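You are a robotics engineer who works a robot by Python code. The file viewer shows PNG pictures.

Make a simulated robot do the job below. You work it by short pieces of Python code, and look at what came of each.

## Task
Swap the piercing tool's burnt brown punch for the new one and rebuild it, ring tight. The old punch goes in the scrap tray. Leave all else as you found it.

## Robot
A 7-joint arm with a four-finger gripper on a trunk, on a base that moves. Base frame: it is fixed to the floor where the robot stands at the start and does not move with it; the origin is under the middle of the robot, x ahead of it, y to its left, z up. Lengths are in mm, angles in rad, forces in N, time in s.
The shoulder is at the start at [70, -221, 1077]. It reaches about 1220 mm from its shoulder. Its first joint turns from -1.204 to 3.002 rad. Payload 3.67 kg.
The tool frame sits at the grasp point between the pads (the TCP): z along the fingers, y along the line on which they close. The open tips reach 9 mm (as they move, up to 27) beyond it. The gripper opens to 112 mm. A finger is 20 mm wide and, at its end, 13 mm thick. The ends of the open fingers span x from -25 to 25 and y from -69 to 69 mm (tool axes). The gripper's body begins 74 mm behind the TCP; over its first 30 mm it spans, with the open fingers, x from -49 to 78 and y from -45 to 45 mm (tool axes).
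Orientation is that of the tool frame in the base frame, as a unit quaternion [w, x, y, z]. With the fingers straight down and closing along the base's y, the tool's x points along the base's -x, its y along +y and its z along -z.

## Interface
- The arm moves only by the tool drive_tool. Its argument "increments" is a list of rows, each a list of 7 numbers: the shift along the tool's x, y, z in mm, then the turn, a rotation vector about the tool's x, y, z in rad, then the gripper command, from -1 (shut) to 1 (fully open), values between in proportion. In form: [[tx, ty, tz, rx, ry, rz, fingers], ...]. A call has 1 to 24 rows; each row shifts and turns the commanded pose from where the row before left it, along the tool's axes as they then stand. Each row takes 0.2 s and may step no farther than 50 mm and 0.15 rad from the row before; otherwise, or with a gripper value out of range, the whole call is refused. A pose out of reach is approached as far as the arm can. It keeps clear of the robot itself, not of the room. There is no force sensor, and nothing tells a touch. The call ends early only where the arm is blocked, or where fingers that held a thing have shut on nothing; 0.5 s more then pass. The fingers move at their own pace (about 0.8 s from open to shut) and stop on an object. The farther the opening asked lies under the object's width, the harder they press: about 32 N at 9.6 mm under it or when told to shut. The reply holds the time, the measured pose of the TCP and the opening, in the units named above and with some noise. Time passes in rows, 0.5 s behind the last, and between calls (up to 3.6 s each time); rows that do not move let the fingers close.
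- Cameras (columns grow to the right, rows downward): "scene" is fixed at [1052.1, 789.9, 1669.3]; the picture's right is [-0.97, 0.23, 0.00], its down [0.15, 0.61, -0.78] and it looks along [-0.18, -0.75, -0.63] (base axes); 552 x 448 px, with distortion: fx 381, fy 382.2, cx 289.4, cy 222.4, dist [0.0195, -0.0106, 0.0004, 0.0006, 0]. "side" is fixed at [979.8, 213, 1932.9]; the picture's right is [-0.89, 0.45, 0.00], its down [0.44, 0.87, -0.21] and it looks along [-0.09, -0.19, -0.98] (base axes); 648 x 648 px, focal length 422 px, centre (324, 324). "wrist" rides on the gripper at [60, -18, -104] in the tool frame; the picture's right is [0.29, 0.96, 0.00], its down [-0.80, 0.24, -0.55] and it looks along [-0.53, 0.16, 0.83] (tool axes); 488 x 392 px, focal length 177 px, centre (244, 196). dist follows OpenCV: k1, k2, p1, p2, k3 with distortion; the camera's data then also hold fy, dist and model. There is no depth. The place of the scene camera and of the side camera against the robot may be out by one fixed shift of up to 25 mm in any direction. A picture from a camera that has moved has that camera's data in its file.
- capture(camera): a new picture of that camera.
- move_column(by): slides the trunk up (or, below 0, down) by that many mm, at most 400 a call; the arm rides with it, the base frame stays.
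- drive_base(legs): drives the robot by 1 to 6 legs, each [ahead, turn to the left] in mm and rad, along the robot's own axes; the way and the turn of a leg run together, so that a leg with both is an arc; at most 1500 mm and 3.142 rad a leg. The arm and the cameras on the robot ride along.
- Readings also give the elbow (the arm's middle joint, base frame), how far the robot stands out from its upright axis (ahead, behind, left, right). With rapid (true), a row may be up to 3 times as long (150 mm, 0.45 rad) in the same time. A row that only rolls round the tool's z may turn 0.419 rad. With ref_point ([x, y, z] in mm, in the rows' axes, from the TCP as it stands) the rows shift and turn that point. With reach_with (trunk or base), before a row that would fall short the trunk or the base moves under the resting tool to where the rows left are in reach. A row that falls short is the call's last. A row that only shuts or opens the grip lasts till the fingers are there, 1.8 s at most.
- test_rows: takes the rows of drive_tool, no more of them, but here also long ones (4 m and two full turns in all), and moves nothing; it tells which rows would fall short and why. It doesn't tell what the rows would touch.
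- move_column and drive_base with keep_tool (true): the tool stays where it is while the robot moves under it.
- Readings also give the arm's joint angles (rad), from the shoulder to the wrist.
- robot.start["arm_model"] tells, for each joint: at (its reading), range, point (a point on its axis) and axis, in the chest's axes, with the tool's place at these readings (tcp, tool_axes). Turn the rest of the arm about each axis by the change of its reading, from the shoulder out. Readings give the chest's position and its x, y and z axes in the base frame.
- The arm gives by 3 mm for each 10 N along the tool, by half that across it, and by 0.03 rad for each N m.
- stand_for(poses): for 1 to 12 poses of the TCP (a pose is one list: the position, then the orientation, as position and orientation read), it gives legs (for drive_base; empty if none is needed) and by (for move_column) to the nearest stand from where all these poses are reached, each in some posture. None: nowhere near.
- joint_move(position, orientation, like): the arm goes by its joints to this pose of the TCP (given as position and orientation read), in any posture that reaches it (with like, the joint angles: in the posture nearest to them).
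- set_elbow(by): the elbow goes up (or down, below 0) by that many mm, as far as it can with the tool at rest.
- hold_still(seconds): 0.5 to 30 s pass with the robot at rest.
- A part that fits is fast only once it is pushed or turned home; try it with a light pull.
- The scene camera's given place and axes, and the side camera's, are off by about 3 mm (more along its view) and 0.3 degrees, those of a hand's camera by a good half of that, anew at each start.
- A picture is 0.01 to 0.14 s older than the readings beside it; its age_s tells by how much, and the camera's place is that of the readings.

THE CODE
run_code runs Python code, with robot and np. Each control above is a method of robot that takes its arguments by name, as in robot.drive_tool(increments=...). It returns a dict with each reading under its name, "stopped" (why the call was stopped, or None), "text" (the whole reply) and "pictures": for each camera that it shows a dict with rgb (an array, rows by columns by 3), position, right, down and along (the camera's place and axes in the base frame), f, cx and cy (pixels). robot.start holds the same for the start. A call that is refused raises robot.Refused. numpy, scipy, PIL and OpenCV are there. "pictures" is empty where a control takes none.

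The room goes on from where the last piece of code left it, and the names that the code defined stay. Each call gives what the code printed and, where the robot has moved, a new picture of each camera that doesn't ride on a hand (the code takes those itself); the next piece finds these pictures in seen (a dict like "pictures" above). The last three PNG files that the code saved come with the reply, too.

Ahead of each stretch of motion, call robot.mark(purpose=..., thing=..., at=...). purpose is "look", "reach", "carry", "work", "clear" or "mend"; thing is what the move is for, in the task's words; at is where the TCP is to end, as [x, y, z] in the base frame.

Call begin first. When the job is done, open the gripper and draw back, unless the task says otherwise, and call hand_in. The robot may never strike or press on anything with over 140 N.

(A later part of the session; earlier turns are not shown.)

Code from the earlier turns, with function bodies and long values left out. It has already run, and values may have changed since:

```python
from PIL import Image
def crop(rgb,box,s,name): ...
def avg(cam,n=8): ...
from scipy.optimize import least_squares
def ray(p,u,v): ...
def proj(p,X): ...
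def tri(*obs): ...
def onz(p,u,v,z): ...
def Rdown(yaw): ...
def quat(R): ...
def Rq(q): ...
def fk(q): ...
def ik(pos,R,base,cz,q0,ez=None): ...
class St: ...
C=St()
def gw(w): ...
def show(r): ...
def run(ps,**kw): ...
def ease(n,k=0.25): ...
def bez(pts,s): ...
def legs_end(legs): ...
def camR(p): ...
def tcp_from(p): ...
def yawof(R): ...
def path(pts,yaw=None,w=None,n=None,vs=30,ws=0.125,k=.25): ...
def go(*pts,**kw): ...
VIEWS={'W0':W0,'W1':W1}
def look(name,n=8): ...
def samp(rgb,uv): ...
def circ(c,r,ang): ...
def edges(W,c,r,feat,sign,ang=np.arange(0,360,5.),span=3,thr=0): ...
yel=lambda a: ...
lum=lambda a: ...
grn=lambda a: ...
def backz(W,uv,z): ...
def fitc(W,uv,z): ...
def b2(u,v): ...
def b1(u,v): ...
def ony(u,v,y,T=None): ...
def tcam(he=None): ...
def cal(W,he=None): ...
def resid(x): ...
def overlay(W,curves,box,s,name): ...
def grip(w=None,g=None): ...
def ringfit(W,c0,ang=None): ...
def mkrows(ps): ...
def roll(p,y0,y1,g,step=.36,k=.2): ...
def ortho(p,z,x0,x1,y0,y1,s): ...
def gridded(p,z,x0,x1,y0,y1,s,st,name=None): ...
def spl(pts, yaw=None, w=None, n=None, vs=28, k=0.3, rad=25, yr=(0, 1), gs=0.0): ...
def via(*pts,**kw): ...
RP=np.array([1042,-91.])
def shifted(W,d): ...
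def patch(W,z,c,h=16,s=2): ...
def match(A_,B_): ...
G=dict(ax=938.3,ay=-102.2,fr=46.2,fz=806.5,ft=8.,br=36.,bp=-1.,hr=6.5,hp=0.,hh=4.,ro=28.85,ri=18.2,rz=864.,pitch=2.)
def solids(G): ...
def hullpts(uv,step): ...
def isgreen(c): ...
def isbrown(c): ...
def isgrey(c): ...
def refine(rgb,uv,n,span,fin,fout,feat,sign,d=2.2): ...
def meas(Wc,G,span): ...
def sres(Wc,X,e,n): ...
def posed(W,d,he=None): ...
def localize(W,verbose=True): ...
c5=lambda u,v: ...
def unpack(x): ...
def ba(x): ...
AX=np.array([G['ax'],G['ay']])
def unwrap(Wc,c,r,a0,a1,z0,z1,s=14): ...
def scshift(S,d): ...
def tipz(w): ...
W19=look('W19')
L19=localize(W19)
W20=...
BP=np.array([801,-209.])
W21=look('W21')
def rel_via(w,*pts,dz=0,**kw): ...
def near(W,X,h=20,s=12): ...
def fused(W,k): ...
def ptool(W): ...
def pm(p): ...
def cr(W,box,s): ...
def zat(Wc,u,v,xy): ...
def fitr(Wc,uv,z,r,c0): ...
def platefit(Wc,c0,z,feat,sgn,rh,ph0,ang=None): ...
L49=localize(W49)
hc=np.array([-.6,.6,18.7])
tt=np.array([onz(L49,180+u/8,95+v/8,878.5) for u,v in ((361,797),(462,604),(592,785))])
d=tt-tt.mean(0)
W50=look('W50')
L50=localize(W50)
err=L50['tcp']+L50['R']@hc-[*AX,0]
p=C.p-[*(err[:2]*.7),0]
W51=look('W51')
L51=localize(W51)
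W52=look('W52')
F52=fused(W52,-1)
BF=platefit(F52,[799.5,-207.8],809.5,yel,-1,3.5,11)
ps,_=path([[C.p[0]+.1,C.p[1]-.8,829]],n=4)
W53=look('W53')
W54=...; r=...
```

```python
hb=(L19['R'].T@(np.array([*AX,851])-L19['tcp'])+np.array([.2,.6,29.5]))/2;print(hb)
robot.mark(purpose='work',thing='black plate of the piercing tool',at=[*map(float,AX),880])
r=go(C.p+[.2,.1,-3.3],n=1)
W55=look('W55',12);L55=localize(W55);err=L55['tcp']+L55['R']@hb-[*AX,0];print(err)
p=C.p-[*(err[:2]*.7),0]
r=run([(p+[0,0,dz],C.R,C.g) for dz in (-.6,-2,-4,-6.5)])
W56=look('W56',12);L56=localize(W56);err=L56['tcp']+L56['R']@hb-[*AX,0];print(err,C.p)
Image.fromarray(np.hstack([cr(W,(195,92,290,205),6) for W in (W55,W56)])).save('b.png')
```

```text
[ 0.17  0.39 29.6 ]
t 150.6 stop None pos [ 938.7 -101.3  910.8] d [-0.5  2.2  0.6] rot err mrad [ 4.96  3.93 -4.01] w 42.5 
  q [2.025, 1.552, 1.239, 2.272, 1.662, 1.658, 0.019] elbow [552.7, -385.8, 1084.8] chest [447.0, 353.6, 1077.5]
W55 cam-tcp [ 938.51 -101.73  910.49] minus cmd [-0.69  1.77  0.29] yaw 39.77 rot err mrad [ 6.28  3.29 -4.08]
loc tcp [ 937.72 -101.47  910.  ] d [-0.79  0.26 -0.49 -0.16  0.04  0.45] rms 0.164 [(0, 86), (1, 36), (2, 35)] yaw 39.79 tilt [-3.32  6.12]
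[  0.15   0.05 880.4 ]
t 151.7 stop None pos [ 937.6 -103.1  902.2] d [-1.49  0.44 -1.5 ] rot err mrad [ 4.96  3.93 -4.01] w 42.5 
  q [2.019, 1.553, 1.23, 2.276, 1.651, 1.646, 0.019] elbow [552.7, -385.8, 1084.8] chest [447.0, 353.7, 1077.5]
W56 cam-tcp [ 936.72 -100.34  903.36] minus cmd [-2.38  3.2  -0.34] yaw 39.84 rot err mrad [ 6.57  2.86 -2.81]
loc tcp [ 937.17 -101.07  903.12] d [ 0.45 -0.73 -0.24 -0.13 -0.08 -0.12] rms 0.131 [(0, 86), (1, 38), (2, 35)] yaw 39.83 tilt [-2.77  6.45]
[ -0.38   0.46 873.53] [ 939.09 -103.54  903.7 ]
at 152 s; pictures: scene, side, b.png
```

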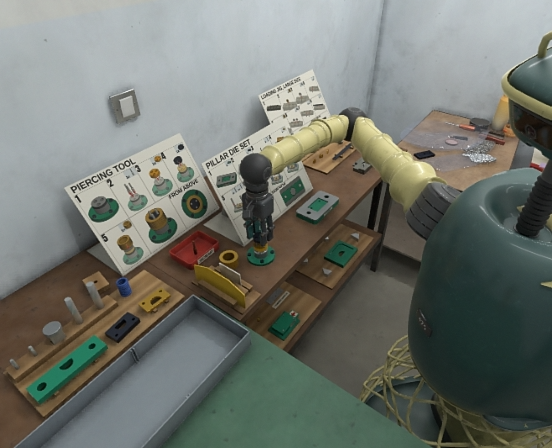

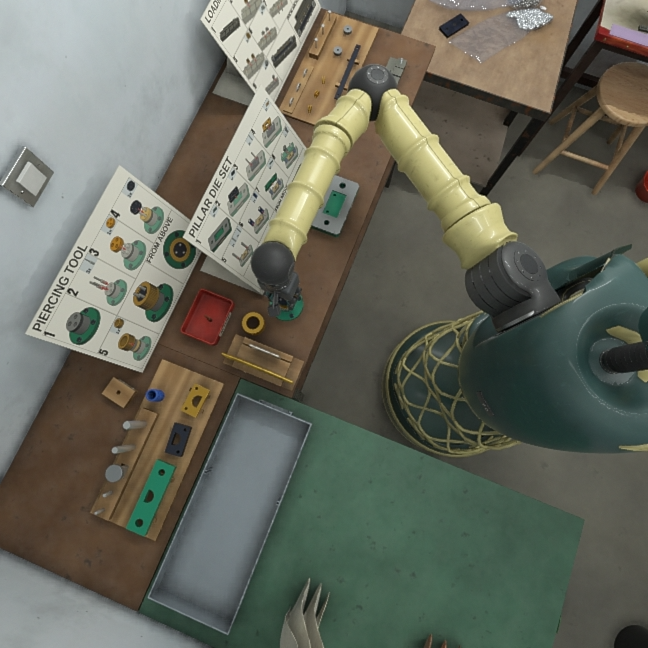

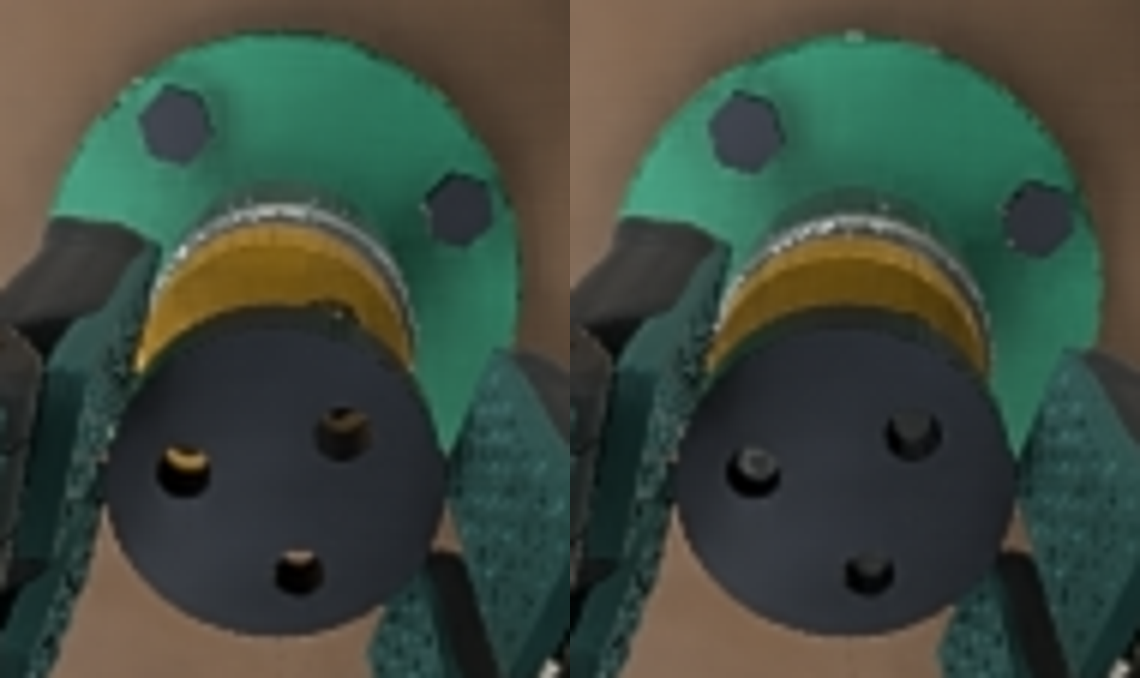

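```python
r=go([C.p[0]+.2,C.p[1]-.1,878.3],n=6)
W57=look('W57',12);L57=localize(W57);err=L57['tcp']+L57['R']@hb-[*AX,0];print(err,C.p)
Image.fromarray(np.hstack([cr(W,(195,92,290,205),6) for W in (W19,W57)])).save('b.png')
print(ringfit(W54,[1041,-89.6,830]),ringfit(W20,[1041,-89.6,830]))
```

```text
t 153.2 stop None pos [ 937.5 -102.5  880.5] d [-1.79  1.14  2.2 ] rot err mrad [ 4.96  3.93 -4.01] w 42.5 
  q [1.995, 1.557, 1.199, 2.278, 1.616, 1.606, 0.016] elbow [549.0, -386.5, 1083.2] chest [446.5, 354.1, 1077.6]
W57 cam-tcp [ 936.37 -101.62  879.87] minus cmd [-2.93  2.01  1.57] yaw 39.8 rot err mrad [ 6.54  3.02 -3.42]
loc tcp [ 937.11 -101.42  880.13] d [ 0.74  0.2   0.26 -0.15 -0.3   0.05] rms 0.176 [(0, 92), (1, 42), (2, 42)] yaw 39.81 tilt [-2.71  6.39]
[ -0.44   0.1  850.53] [ 939.29 -103.64  878.3 ]
(array([1040.14,  -89.37,  829.83]), array([87.11, 57.73, 83.01]), np.float64(0.07956054966298964)) (array([1040.09,  -90.29,  829.1 ]), array([86.46, 57.49, 85.79]), np.float64(0.08124036952986735))
at 153 s; pictures: scene, side, b.png
```

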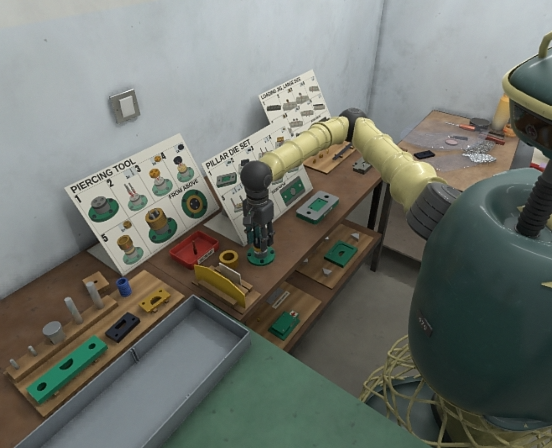

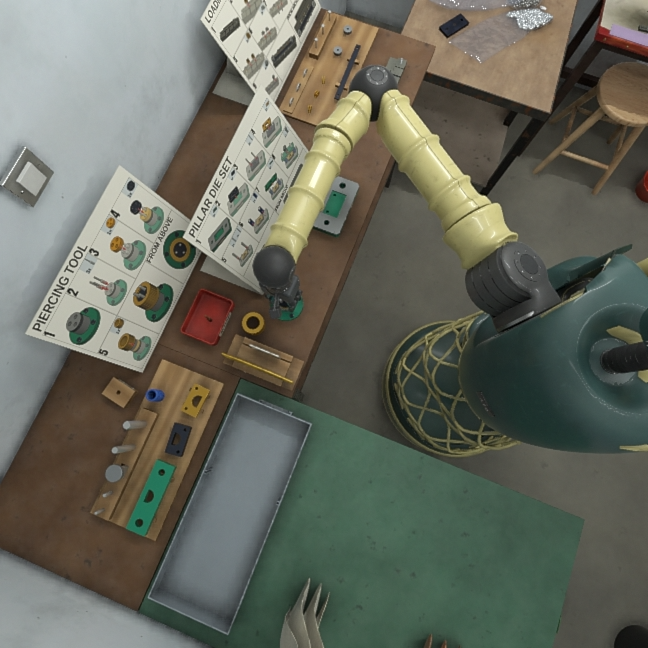

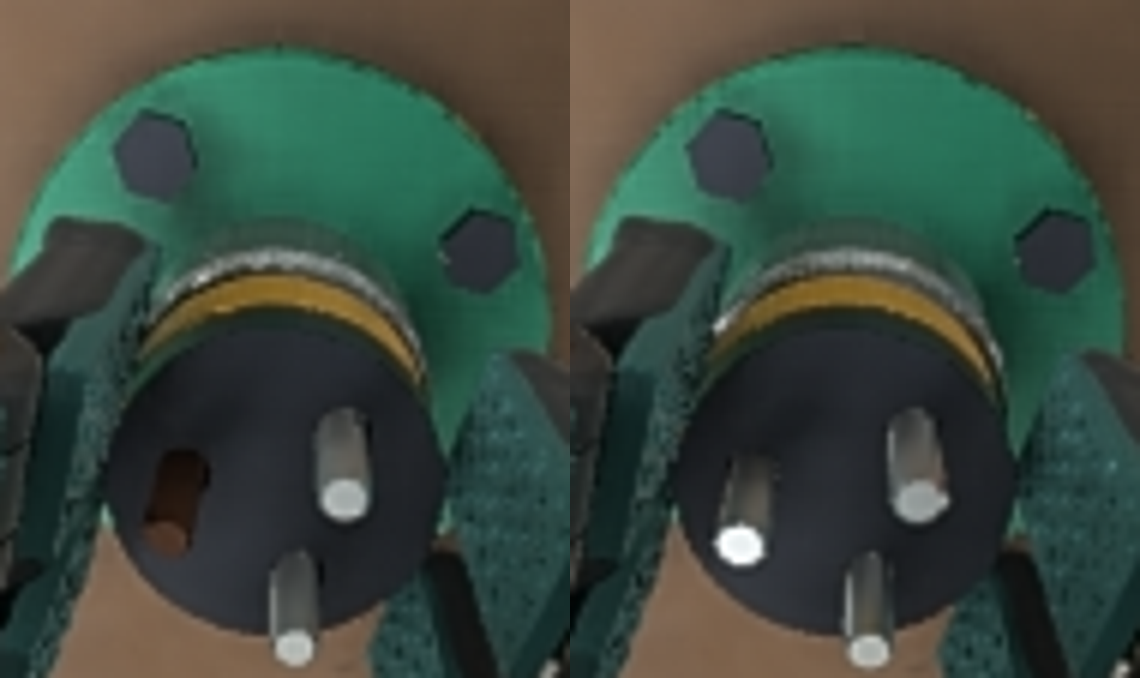

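```python
robot.mark(purpose='reach',thing='ring of the piercing tool',at=[1040.5,-89.5,831])
r=rel_via(69,[*C.p[:2],925],[*RP,925],[*RP,866],dz=1.3,vs=18,rad=22)
W58=look('W58');crop(W58['rgb'],(0,0,488,392),2,'a.png')
def ringfit(W,c0,Wc=None):
    W=Wc or cal(W);c=np.array(c0,float);yw=yawof(W['R']);ro,ri=G['ro'],G['ri']
    for sp in (6,3,2):
        eo=edges(W,c,ro,yel,-1,ang=yw+np.arange(50,280,4.),span=sp,thr=10);ei=edges(W,c,ri,yel,1,ang=yw+np.arange(-110,80,4.),span=sp,thr=10)
        s=least_squares(lambda c:np.r_[np.linalg.norm(backz(W,eo,c[2])[:,:2]-c[:2],axis=1)-ro,np.linalg.norm(backz(W,ei,c[2])[:,:2]-c[:2],axis=1)-ri],c,loss='soft_l1',f_scale=.2);c=s.x
    return c,W['R'].T@(c-W['tcp']),round(float(np.median(np.abs(s.fun))),3)
rf=ringfit(W58,[1040.5,-89.5,831]);print(rf)
for nm in ('W3','W4','W12','W13','W14'): print(nm,ringfit(None,[*AX,868],localize(VIEWS[nm],False)))
```

```text
t 156.4 stop None pos [1038.8  -91.   865.6] d [-3.2  0.  -0.4] rot err mrad [ 4.96  3.93 -4.01] w 68.5 
  q [1.894, 1.356, 1.229, 2.075, 1.623, 1.513, 0.0] elbow [648.4, -371.4, 1114.1] chest [446.2, 352.4, 1079.5]
W58 cam-tcp [1039.56  -88.86  865.49] minus cmd [-2.44  2.14 -0.51] yaw 39.88 rot err mrad [ 8.54  3.72 -2.11]
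(array([1040.8 ,  -88.64,  830.39]), array([ 0.99,  0.94, 35.1 ]), 0.094)
W3 (array([ 937.87, -101.53,  865.02]), array([-0.44, -0.5 , -1.21]), 0.066)
W4 (array([ 937.81, -101.63,  864.6 ]), array([ 0.31,  0.73, -1.56]), 0.066)
W12 (array([ 938.11, -101.48,  869.69]), array([-0.12,  0.69, -0.83]), 0.07)
W13 (array([ 937.88, -101.43,  869.49]), array([ 0.13,  0.71, -0.7 ]), 0.078)
W14 (array([ 937.05, -101.13,  872.41]), array([ 0.04,  0.63, -0.5 ]), 0.134)
at 156 s; pictures: scene, side, a.png
```

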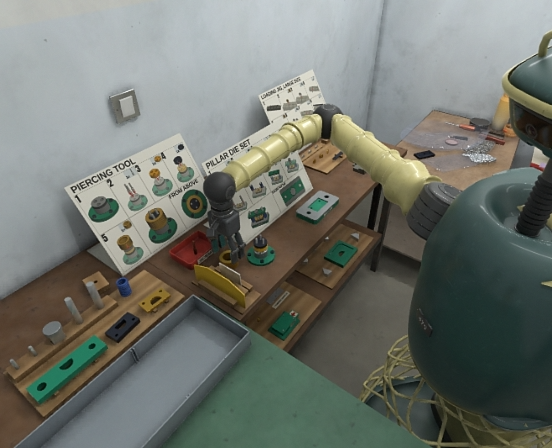

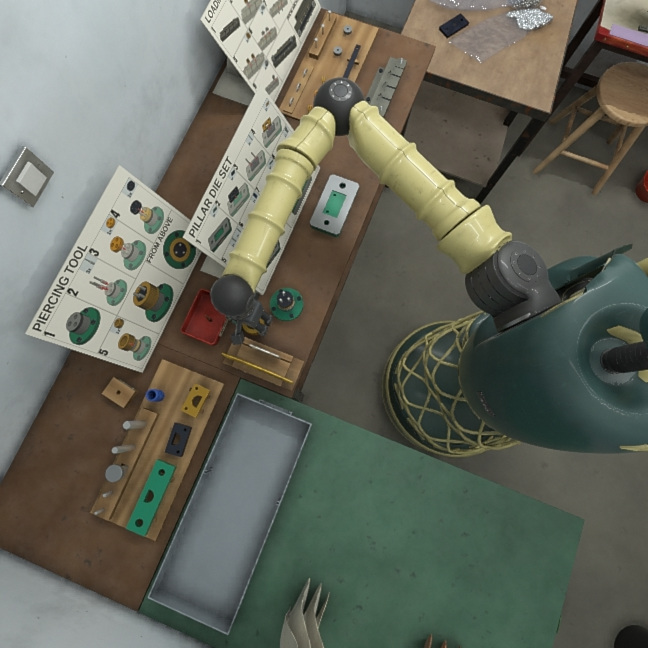

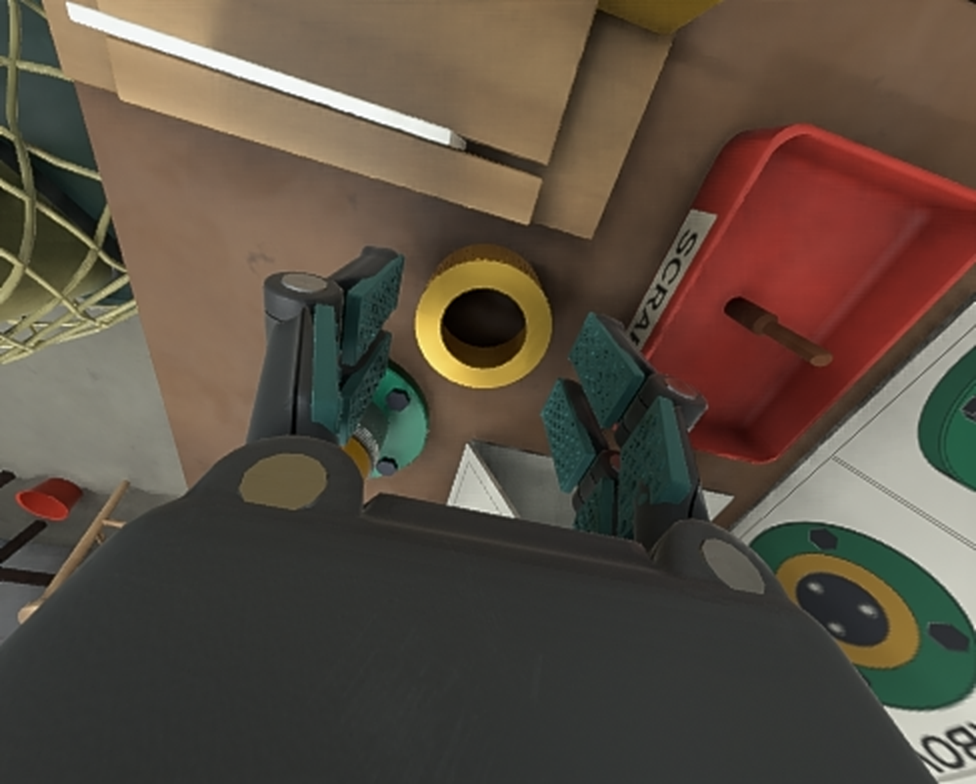

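```python
ps,_=path([[C.p[0]+.7,C.p[1]+.6,830.8]],n=5);ps.append(ps[-1]);ps.append((ps[-1][0],ps[-1][1],-1))
r=run(ps)
W59=look('W59');print(ringfit(W59,[1040.5,-89.5,831]))
if 53<r['width']<58:
    robot.mark(purpose='carry',thing='ring of the piercing tool',at=[*map(float,AX),870])
    c=np.array([938.3,-102.8])
    r=via([*C.p[:2],932],[*c,932],[*c,900],n=24,rad=20,k=.12,yaw=198,yr=(.06,1))
    W60=look('W60',12);L60=localize(W60);rf=ringfit(None,[*AX,900],L60);print(rf);crop(W60['rgb'],(150,90,340,260),5,'a.png')
    print('bottom',L60['tcp']+L60['R']@(rf[1]+[0,0,32])-[*AX,0])
```

```text
t 158.7 stop None pos [1040.7  -89.7  830.6] d [-2.   0.7 -0.2] rot err mrad [ 4.27  5.81 -4.01] w 55.1 
  q [1.859, 1.349, 1.19, 2.072, 1.583, 1.454, 0.003] elbow [652.6, -370.8, 1108.6] chest [446.2, 352.6, 1079.5]
W59 cam-tcp [1041.03  -88.5   830.39] minus cmd [-1.67  1.9  -0.41] yaw 39.82 rot err mrad [ 5.91  2.58 -3.14]
(array([1041.22,  -88.99,  831.21]), array([-0.16,  0.49, -0.83]), 0.091)
t 163.9 stop None pos [ 936.2 -101.2  899.5] d [-2.1  1.6 -0.5] rot err mrad [  5.3    4.89 -11.14] w 55.1 
  q [2.026, 1.553, 1.216, 2.278, 1.648, 1.644, -2.731] elbow [550.6, -387.9, 1082.4] chest [445.5, 352.8, 1076.1]
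W60 cam-tcp [ 936.84 -102.45  899.54] minus cmd [-1.46  0.35 -0.46] yaw -162.48 rot err mrad [ 3.73  5.55 -8.43]
loc tcp [ 936.78 -101.77  898.89] d [-0.06  0.68 -0.65  0.61 -0.11  0.81] rms 0.16 [(0, 89), (3, 36), (4, 25)] yaw -162.44 tilt [-5.43  4.36]
(array([ 936.61, -101.19,  899.78]), array([-0.01,  0.61, -0.89]), 0.104)
bottom [ -1.41   0.48 867.78]
at 164 s; pictures: scene, side, a.png
```

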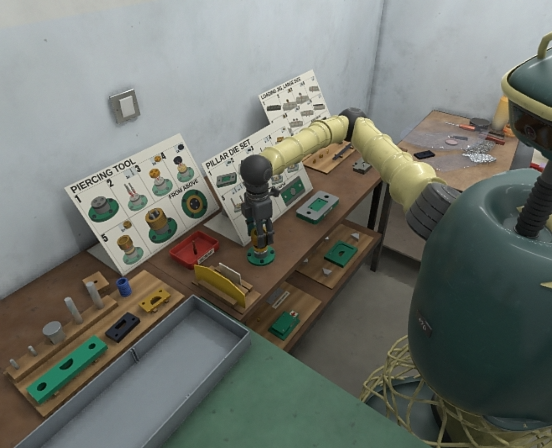

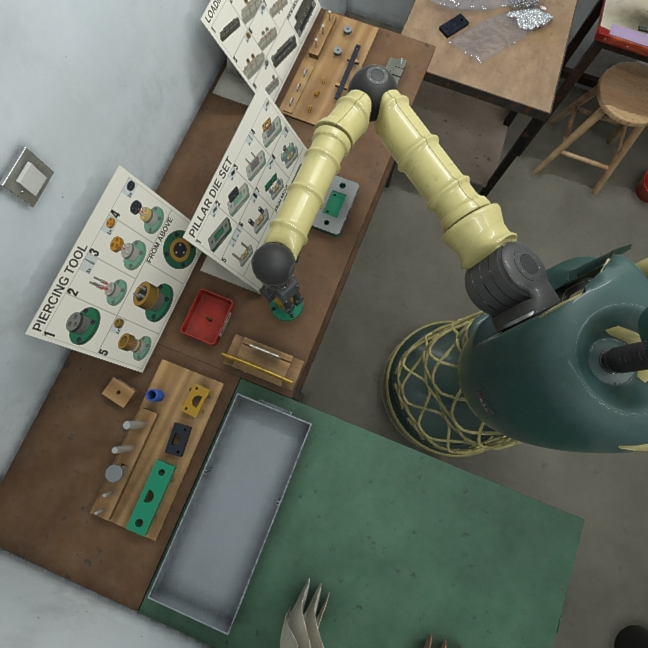

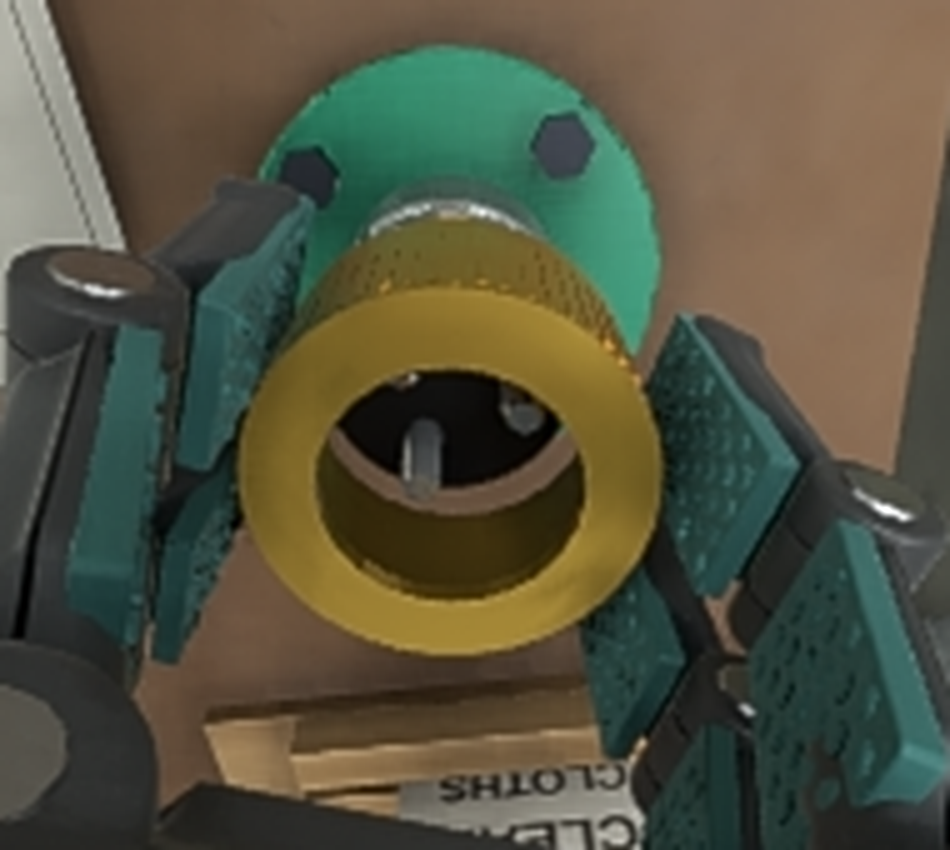

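```python
c=C.p[:2]+[1.2,-.4]
r=via([*c,897],[*c,868.3],n=7,rad=2)
W61=look('W61',12);L61=localize(W61);rf=ringfit(None,[*AX,871],L61);print(rf,rf[0][:2]-AX);crop(W61['rgb'],(150,90,340,260),5,'a.png')
```

```text
t 165.6 stop None pos [ 937.9 -103.2  869.9] d [-1.6  0.   1.6] rot err mrad [ 1.66  2.29 -4.91] w 55.1 
  q [1.997, 1.557, 1.178, 2.279, 1.6, 1.593, -2.738] elbow [549.5, -385.9, 1082.0] chest [445.4, 353.0, 1076.3]
W61 cam-tcp [ 937.57 -101.27  870.  ] minus cmd [-1.93  1.93  1.7 ] yaw -162.37 rot err mrad [ 2.55  3.59 -6.38]
loc tcp [ 937.99 -102.24  870.1 ] d [ 0.42 -0.97  0.09  0.41  0.27  0.86] rms 0.186 [(0, 85), (3, 44)] yaw -162.32 tilt [-3.86  2.97]
(array([ 938.03, -101.42,  870.36]), array([-0.29,  0.77, -0.26]), 0.069) [0.18 0.11]
at 166 s; pictures: scene, side, a.png
```

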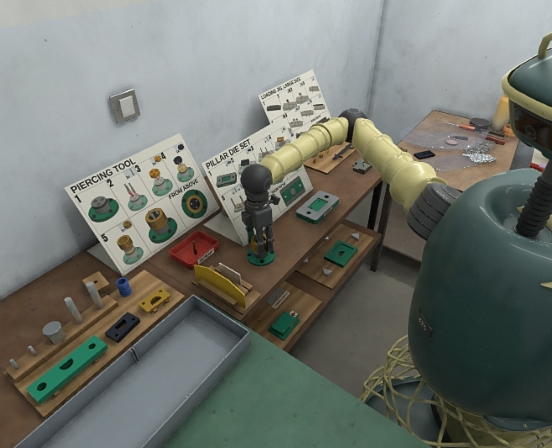

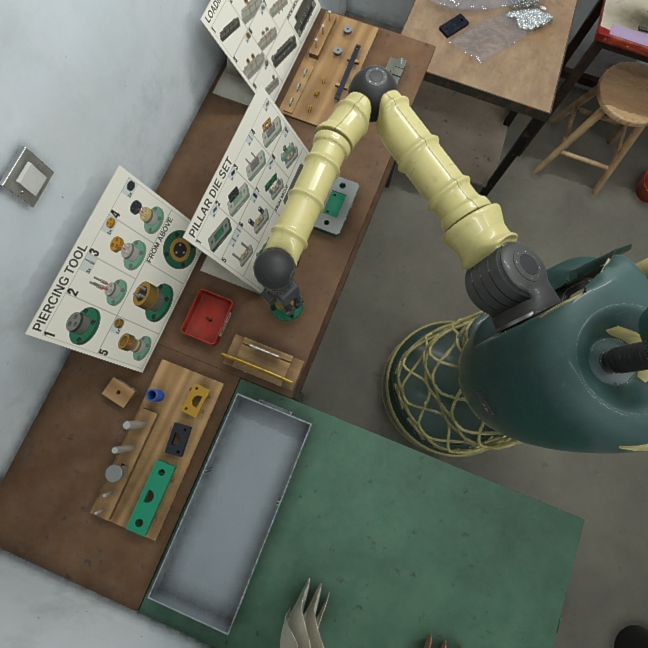

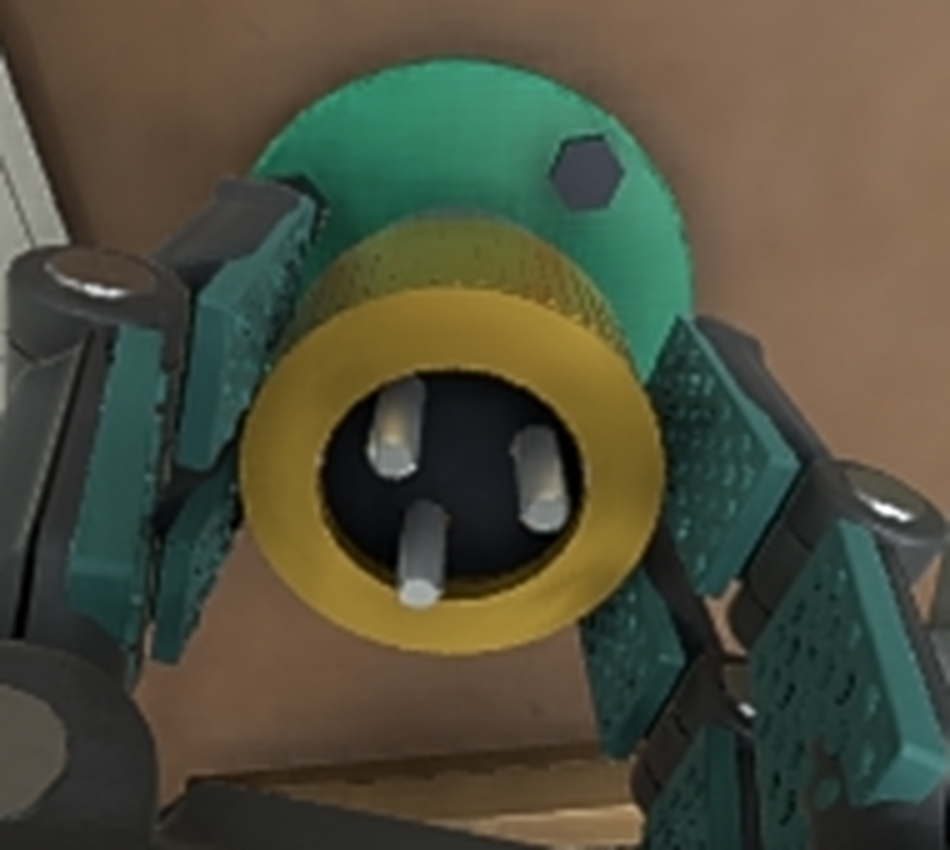

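```python
robot.mark(purpose='work',thing='ring of the piercing tool',at=[*map(float,AX),868])
p=np.array([939.1,-103.0,866.8])
ps=[(p,Rdown(194),-1)]+roll(p,194,-122,-1,step=.28);print(len(ps),np.abs(mkrows(ps)).max(0))
r=run(ps);C.yaw=-122
def rcheck(nm):
    W=look(nm,10);L=localize(W);rf=ringfit(None,[*AX,L['tcp'][2]+.5],L);print('ring',rf,rf[0][:2]-AX);crop(W['rgb'],(150,90,340,260),5,'a.png');return W,L,rf
W62,L62,rf=rcheck('W62')
```

```text
24 [0.32 0.31 1.5  0.   0.   0.28 1.  ]
t 171.0 stop None pos [ 938.2 -102.   867.8] d [-0.9  1.   1. ] rot err mrad [-0.19  4.47 -3.54] w 55.1 
  q [2.119, 1.555, 1.051, 2.281, 1.597, 1.588, 2.848] elbow [553.1, -388.8, 1082.3] chest [445.4, 352.9, 1076.1]
W62 cam-tcp [ 937.77 -102.04  868.27] minus cmd [-1.33  0.96  1.47] yaw -122.24 rot err mrad [-0.21  0.97 -4.13]
loc tcp [ 938.38 -102.09  868.22] d [ 0.6  -0.04 -0.05  0.16 -0.09 -2.36] rms 0.142 [(0, 81), (3, 26), (4, 46)] yaw -122.37 tilt [-0.88 -0.05]
ring (array([ 937.87, -101.58,  868.7 ]), array([-0.16,  0.7 , -0.47]), 0.075) [ 0.02 -0.05]
at 171 s; pictures: scene, side, a.png
```

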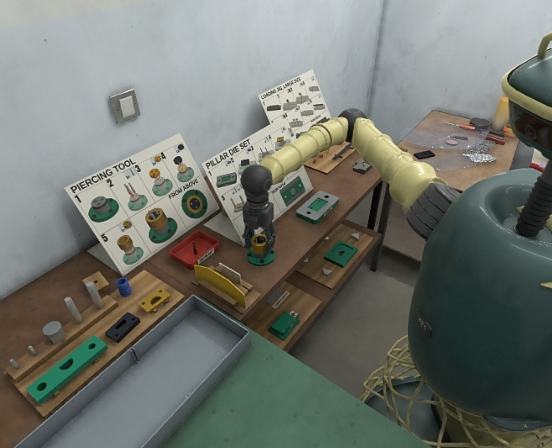

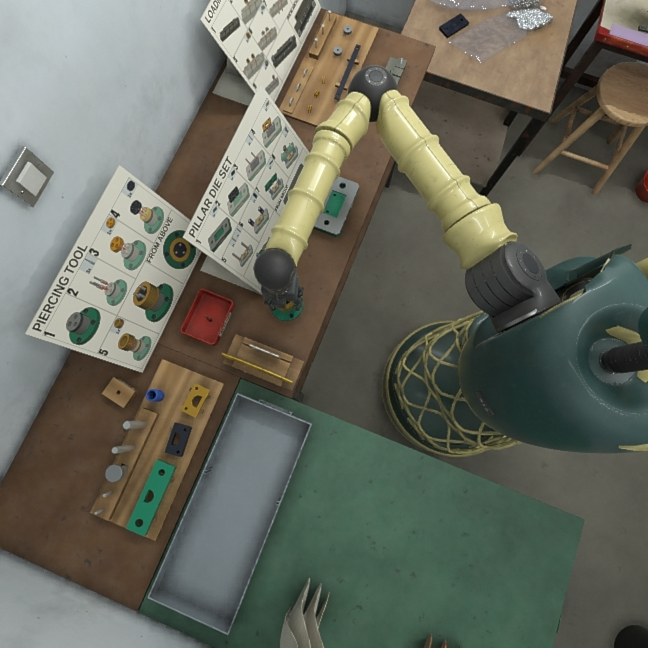

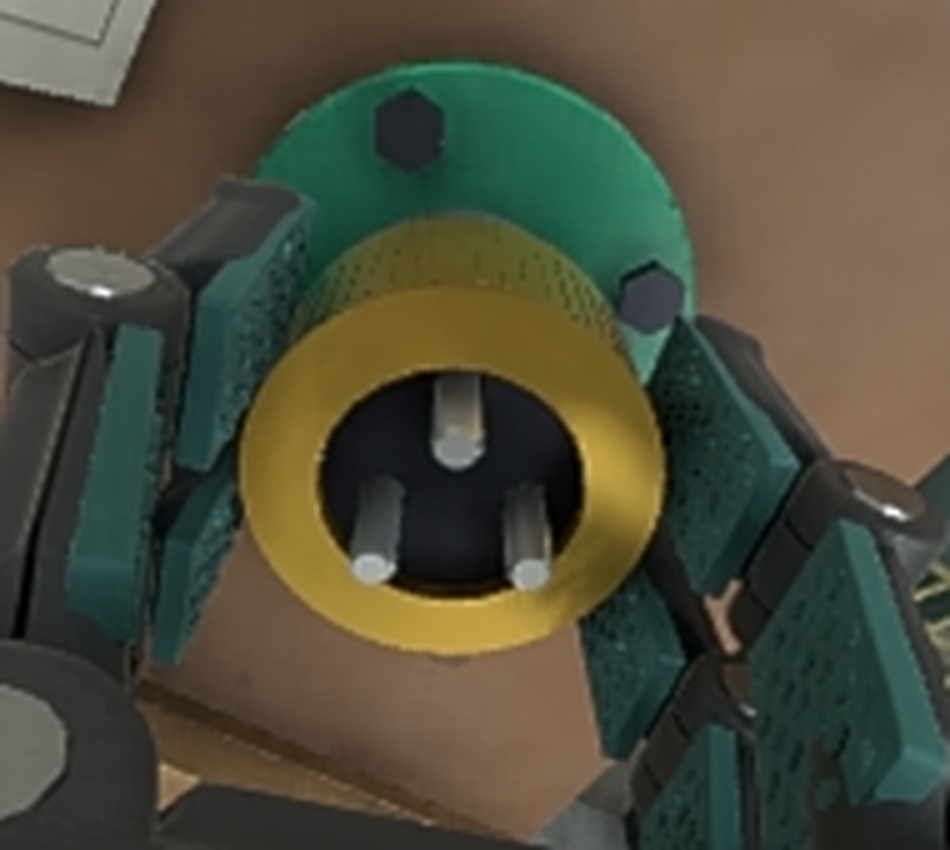

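```python
def wind(z,y1=198):
    p=np.array([939.0,-102.9,z]);y0=C.yaw
    r=run([(C.p.copy(),C.R.copy(),gw(74)),(p,Rdown(y0+6),gw(74))]+roll(p,y0+6,y1,gw(74),step=.4)+[(p,Rdown(y1),-1)]);C.yaw=y1;return r
def screw(z,y1,step=.28):
    p=np.array([939.0,-102.9,z]);y0=C.yaw
    r=run([(p,Rdown(y0-4),-1)]+roll(p,y0-4,y1,-1,step=step));C.yaw=y1;return r
robot.mark(purpose='work',thing='ring of the piercing tool',at=[*map(float,AX),866])
r=wind(867.3);r=screw(865.3,-122)
W63,L63,rf=rcheck('W63')
```

```text
t 176.3 stop None pos [ 938.  -101.7  868.2] d [-1.   1.2  0.9] rot err mrad [-0.31  1.98 -2.93] w 55.0 
  q [2.213, 1.553, 0.955, 2.281, 1.595, 1.585, -2.74] elbow [552.7, -388.3, 1082.4] chest [445.5, 352.8, 1076.1]
t 181.4 stop None pos [ 937.3 -101.9  865.3] d [-1.7  1.   0. ] rot err mrad [-3.5  -1.94 -0.04] w 55.0 
  q [2.286, 1.553, 0.876, 2.283, 1.59, 1.58, 2.845] elbow [554.3, -385.0, 1082.9] chest [445.5, 352.8, 1076.1]
W63 cam-tcp [ 939.34 -102.02  866.09] minus cmd [0.34 0.88 0.79] yaw -122.0 rot err mrad [-3.59 -0.09 -0.04]
loc tcp [ 938.52 -101.69  864.95] d [-0.82  0.34 -1.14 -0.1  -0.04 -0.88] rms 0.137 [(0, 82), (3, 23), (4, 48)] yaw -122.05 tilt [ 0.12 -3.69]
ring (array([ 937.96, -101.4 ,  866.41]), array([ 0.06,  0.62, -1.46]), 0.066) [0.11 0.13]
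at 181 s; pictures: scene, side, a.png
```

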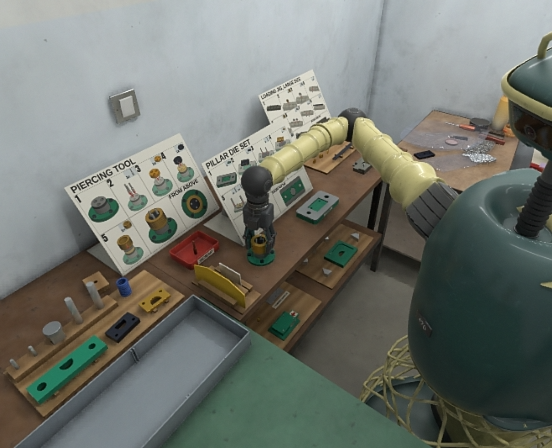

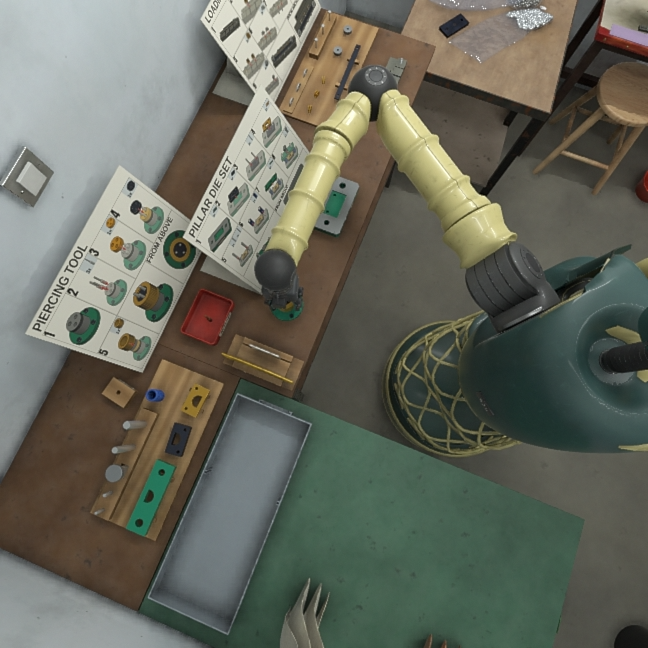

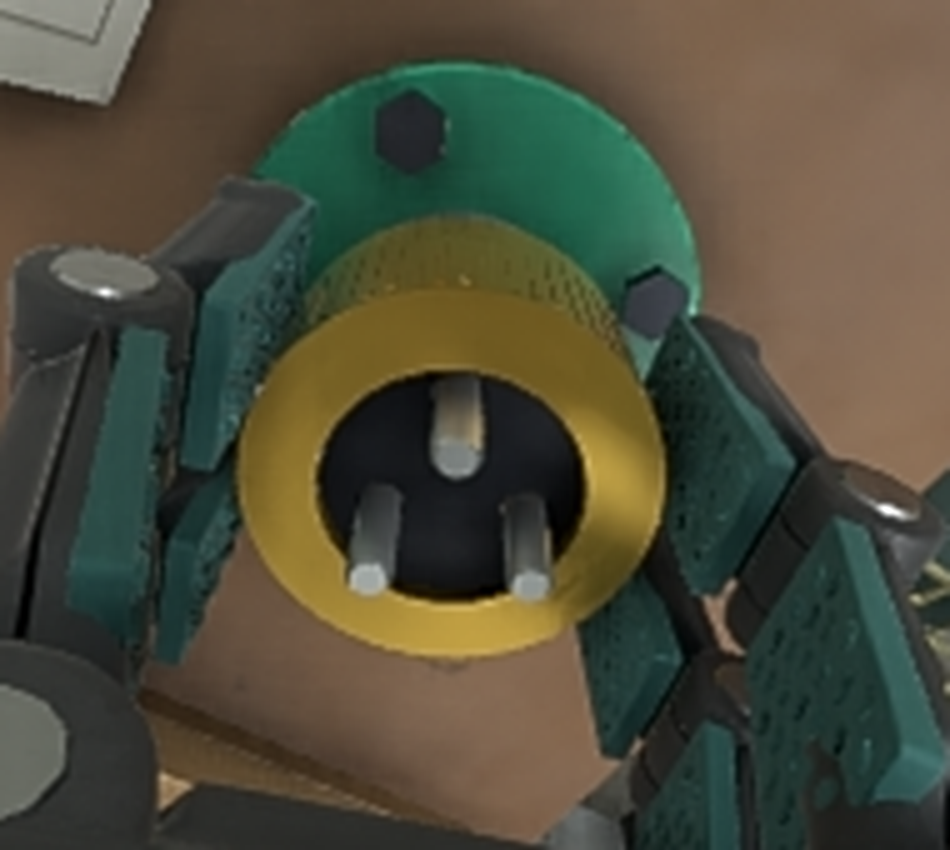

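```python
robot.mark(purpose='work',thing='ring of the piercing tool',at=[*map(float,AX),864])
r=wind(865.3,204);r=screw(863.6,-60)
W64,L64,rf=rcheck('W64')
lag=lambda L:((yawof(L['R'])-C.yaw+180)%360-180)
print('lag deg',lag(L64))
if not r['stopped'] and lag(L64)<.7:
    r=run(roll(C.p,-60,-126,-1,step=.14));C.yaw=-126
    W65,L65,rf=rcheck('W65');print('lag deg',lag(L65))
```

```text
t 187.2 stop None pos [ 938.3 -101.8  865.8] d [-0.7  1.1  0.5] rot err mrad [ 3.08  4.75 -1.72] w 54.5 
  q [2.344, 1.553, 0.815, 2.281, 1.595, 1.578, -2.843] elbow [550.0, -387.4, 1083.4] chest [445.7, 352.7, 1076.1]
t 191.5 stop None pos [ 938.6 -102.3  863.7] d [-0.4  0.6  0.1] rot err mrad [-1.   -1.73 -0.03] w 54.5 
  q [2.382, 1.55, 0.773, 2.283, 1.588, 1.573, 1.763] elbow [552.3, -387.7, 1085.1] chest [445.4, 352.7, 1076.1]
W64 cam-tcp [ 938.92 -102.04  863.95] minus cmd [-0.08  0.86  0.35] yaw -59.91 rot err mrad [-1.78 -1.57  1.5 ]
loc tcp [ 938.36 -101.46  862.82] d [-0.56  0.58 -1.13 -0.84 -0.08  0.17] rms 0.241 [(0, 85), (1, 27), (4, 43)] yaw -59.9 tilt [ 1.65 -2.61]
ring (array([ 937.89, -101.79,  865.5 ]), array([ 0.07,  0.57, -2.67]), 0.064) [ 0.04 -0.26]
lag deg 0.09567925781499298
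t 193.8 stop None pos [ 938.3 -102.3  863.3] d [-0.7  0.6 -0.3] rot err mrad [0.   0.   0.02] w 54.5 
  q [2.391, 1.552, 0.764, 2.283, 1.588, 1.573, 2.911] elbow [550.6, -386.4, 1084.7] chest [445.5, 352.8, 1076.1]
W65 cam-tcp [ 938.89 -102.38  863.77] minus cmd [-0.11  0.52  0.17] yaw -125.95 rot err mrad [-0.06  1.24  0.85]
loc tcp [ 938.46 -102.1   862.94] d [-0.43  0.28 -0.83  0.05  0.17  0.26] rms 0.167 [(0, 84), (3, 30), (4, 47)] yaw -125.94 tilt [-1.42 -0.01]
ring (array([ 937.99, -101.6 ,  865.16]), array([-0.13,  0.68, -2.22]), 0.064) [ 0.14 -0.07]
lag deg 0.06378727761949676
at 194 s; pictures: scene, side, a.png
```

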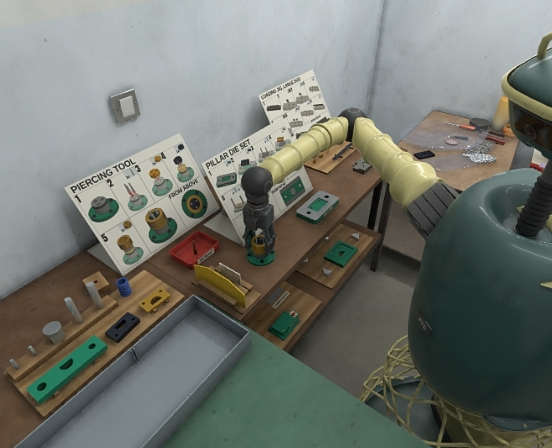

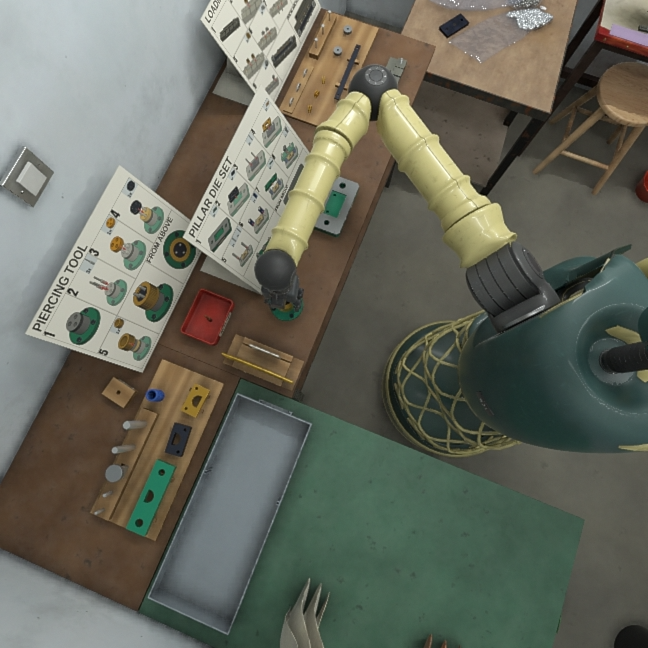

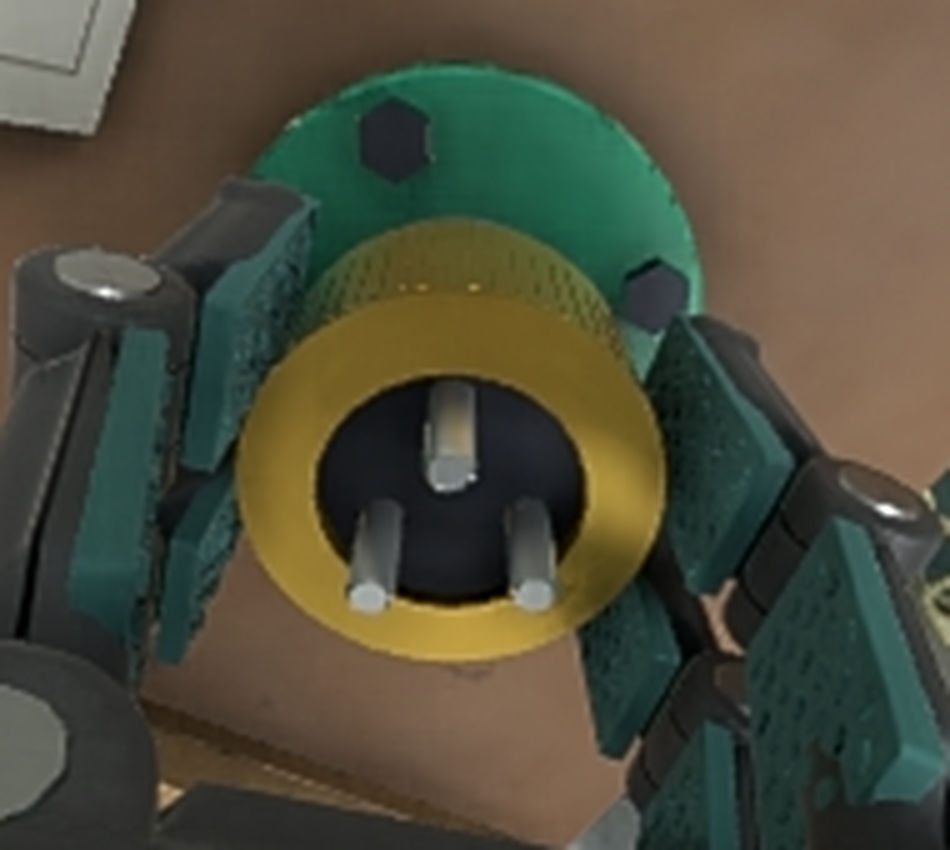

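```python
r=wind(863.6,80);r=screw(863.2,20,step=.16)
W66,L66,rf=rcheck('W66');lg=lag(L66);print('lag deg',lg)
k=0
while not r['stopped'] and lg<.8 and C.yaw>-105:
    y=C.yaw-20;r=run(roll(C.p,C.yaw,y,-1,step=.14));C.yaw=y;k+=1
    W,L,rf=rcheck('T%d'%k);lg=lag(L);print('yaw',y,'lag deg',lg)
```

```text
t 198.0 stop None pos [ 939.  -100.7  862.9] d [ 0.   2.2 -0.7] rot err mrad [-1.29  1.53 -5.25] w 54.5 
  q [2.414, 1.552, 0.74, 2.283, 1.59, 1.571, -0.677] elbow [550.6, -386.4, 1084.7] chest [445.6, 353.1, 1076.1]
t 200.4 stop None pos [ 939.2 -100.9  862.6] d [ 0.2  2.  -0.6] rot err mrad [ 0.35 -1.97 -5.28] w 54.5 
  q [2.421, 1.553, 0.733, 2.283, 1.588, 1.569, 0.368] elbow [550.6, -386.4, 1084.7] chest [445.5, 353.1, 1076.1]
W66 cam-tcp [ 937.88 -101.83  862.87] minus cmd [-1.12  1.07 -0.33] yaw 19.81 rot err mrad [ 2.66 -4.53 -3.34]
loc tcp [ 937.72 -100.98  861.91] d [-0.16  0.85 -0.97 -0.19 -0.24 -0.25] rms 0.144 [(0, 84), (1, 45)] yaw 19.79 tilt [4.77 2.46]
ring (array([ 937.96, -101.52,  864.19]), array([ 0.06,  0.59, -2.28]), 0.071) [0.11 0.01]
lag deg -0.20578230421887156
t 201.3 stop None pos [ 939.3 -101.   862.4] d [ 0.3  1.9 -0.8] rot err mrad [ 0. -2.  2.] w 54.5 
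  q [2.423, 1.55, 0.731, 2.283, 1.588, 1.569, 0.712] elbow [552.2, -387.9, 1085.2] chest [445.5, 352.8, 1076.1]
T1 cam-tcp [ 938.52 -101.58  863.24] minus cmd [-0.48  1.32  0.04] yaw 0.09 rot err mrad [ 2.1  -3.78  1.62]
loc tcp [ 937.9  -100.93  862.58] d [-0.61  0.64 -0.66 -0.3   0.14  1.88] rms 0.131 [(0, 86), (1, 23)] yaw 0.2 tilt [3.63 1.81]
ring (array([ 937.91, -101.58,  864.93]), array([ 0.01,  0.64, -2.36]), 0.084) [ 0.06 -0.05]
yaw 0 lag deg 0.20035283137315218
t 202.2 stop None pos [ 939.2 -102.4  862.9] d [ 0.2  0.5 -0.3] rot err mrad [0.   0.   3.31] w 54.5 
  q [2.424, 1.552, 0.73, 2.283, 1.588, 1.569, 1.059] elbow [552.2, -387.9, 1085.2] chest [445.5, 352.8, 1076.1]
T2 cam-tcp [ 938.41 -101.07  862.24] minus cmd [-0.59  1.83 -0.96] yaw -19.8 rot err mrad [-0.22 -4.12  3.47]
loc tcp [ 938.1  -100.95  862.32] d [-0.31  0.12  0.08 -0.22  0.08 -0.19] rms 0.151 [(0, 84), (1, 39), (4, 6)] yaw -19.81 tilt [ 4.04 -0.44]
ring (array([ 937.88, -101.62,  864.53]), array([ 0.03,  0.71, -2.21]), 0.082) [ 0.03 -0.09]
yaw -20 lag deg 0.18755282297652798
t 203.1 stop None pos [ 938.4 -101.7  863. ] d [-0.6  1.2 -0.2] rot err mrad [ 0.    0.   38.19] w 55.6 
  q [2.428, 1.552, 0.728, 2.285, 1.588, 1.571, 1.375] elbow [549.6, -387.5, 1080.9] chest [445.5, 352.7, 1076.1]
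T3 cam-tcp [ 938.28 -100.53  862.63] minus cmd [-0.72  2.37 -0.57] yaw -37.87 rot err mrad [-1.04 -2.58 37.2 ]
loc tcp [ 937.39 -100.75  862.31] d [-0.89 -0.22 -0.32  0.12 -0.39  1.11] rms 0.187 [(0, 85), (1, 44), (4, 19)] yaw -37.8 tilt [ 2.99 -0.86]
ring (array([ 937.97, -101.57,  864.53]), array([ 0.96,  0.29, -2.22]), 0.077) [ 0.12 -0.04]
yaw -40 lag deg 2.1951341446478807
at 203 s; pictures: scene, side, a.png
```

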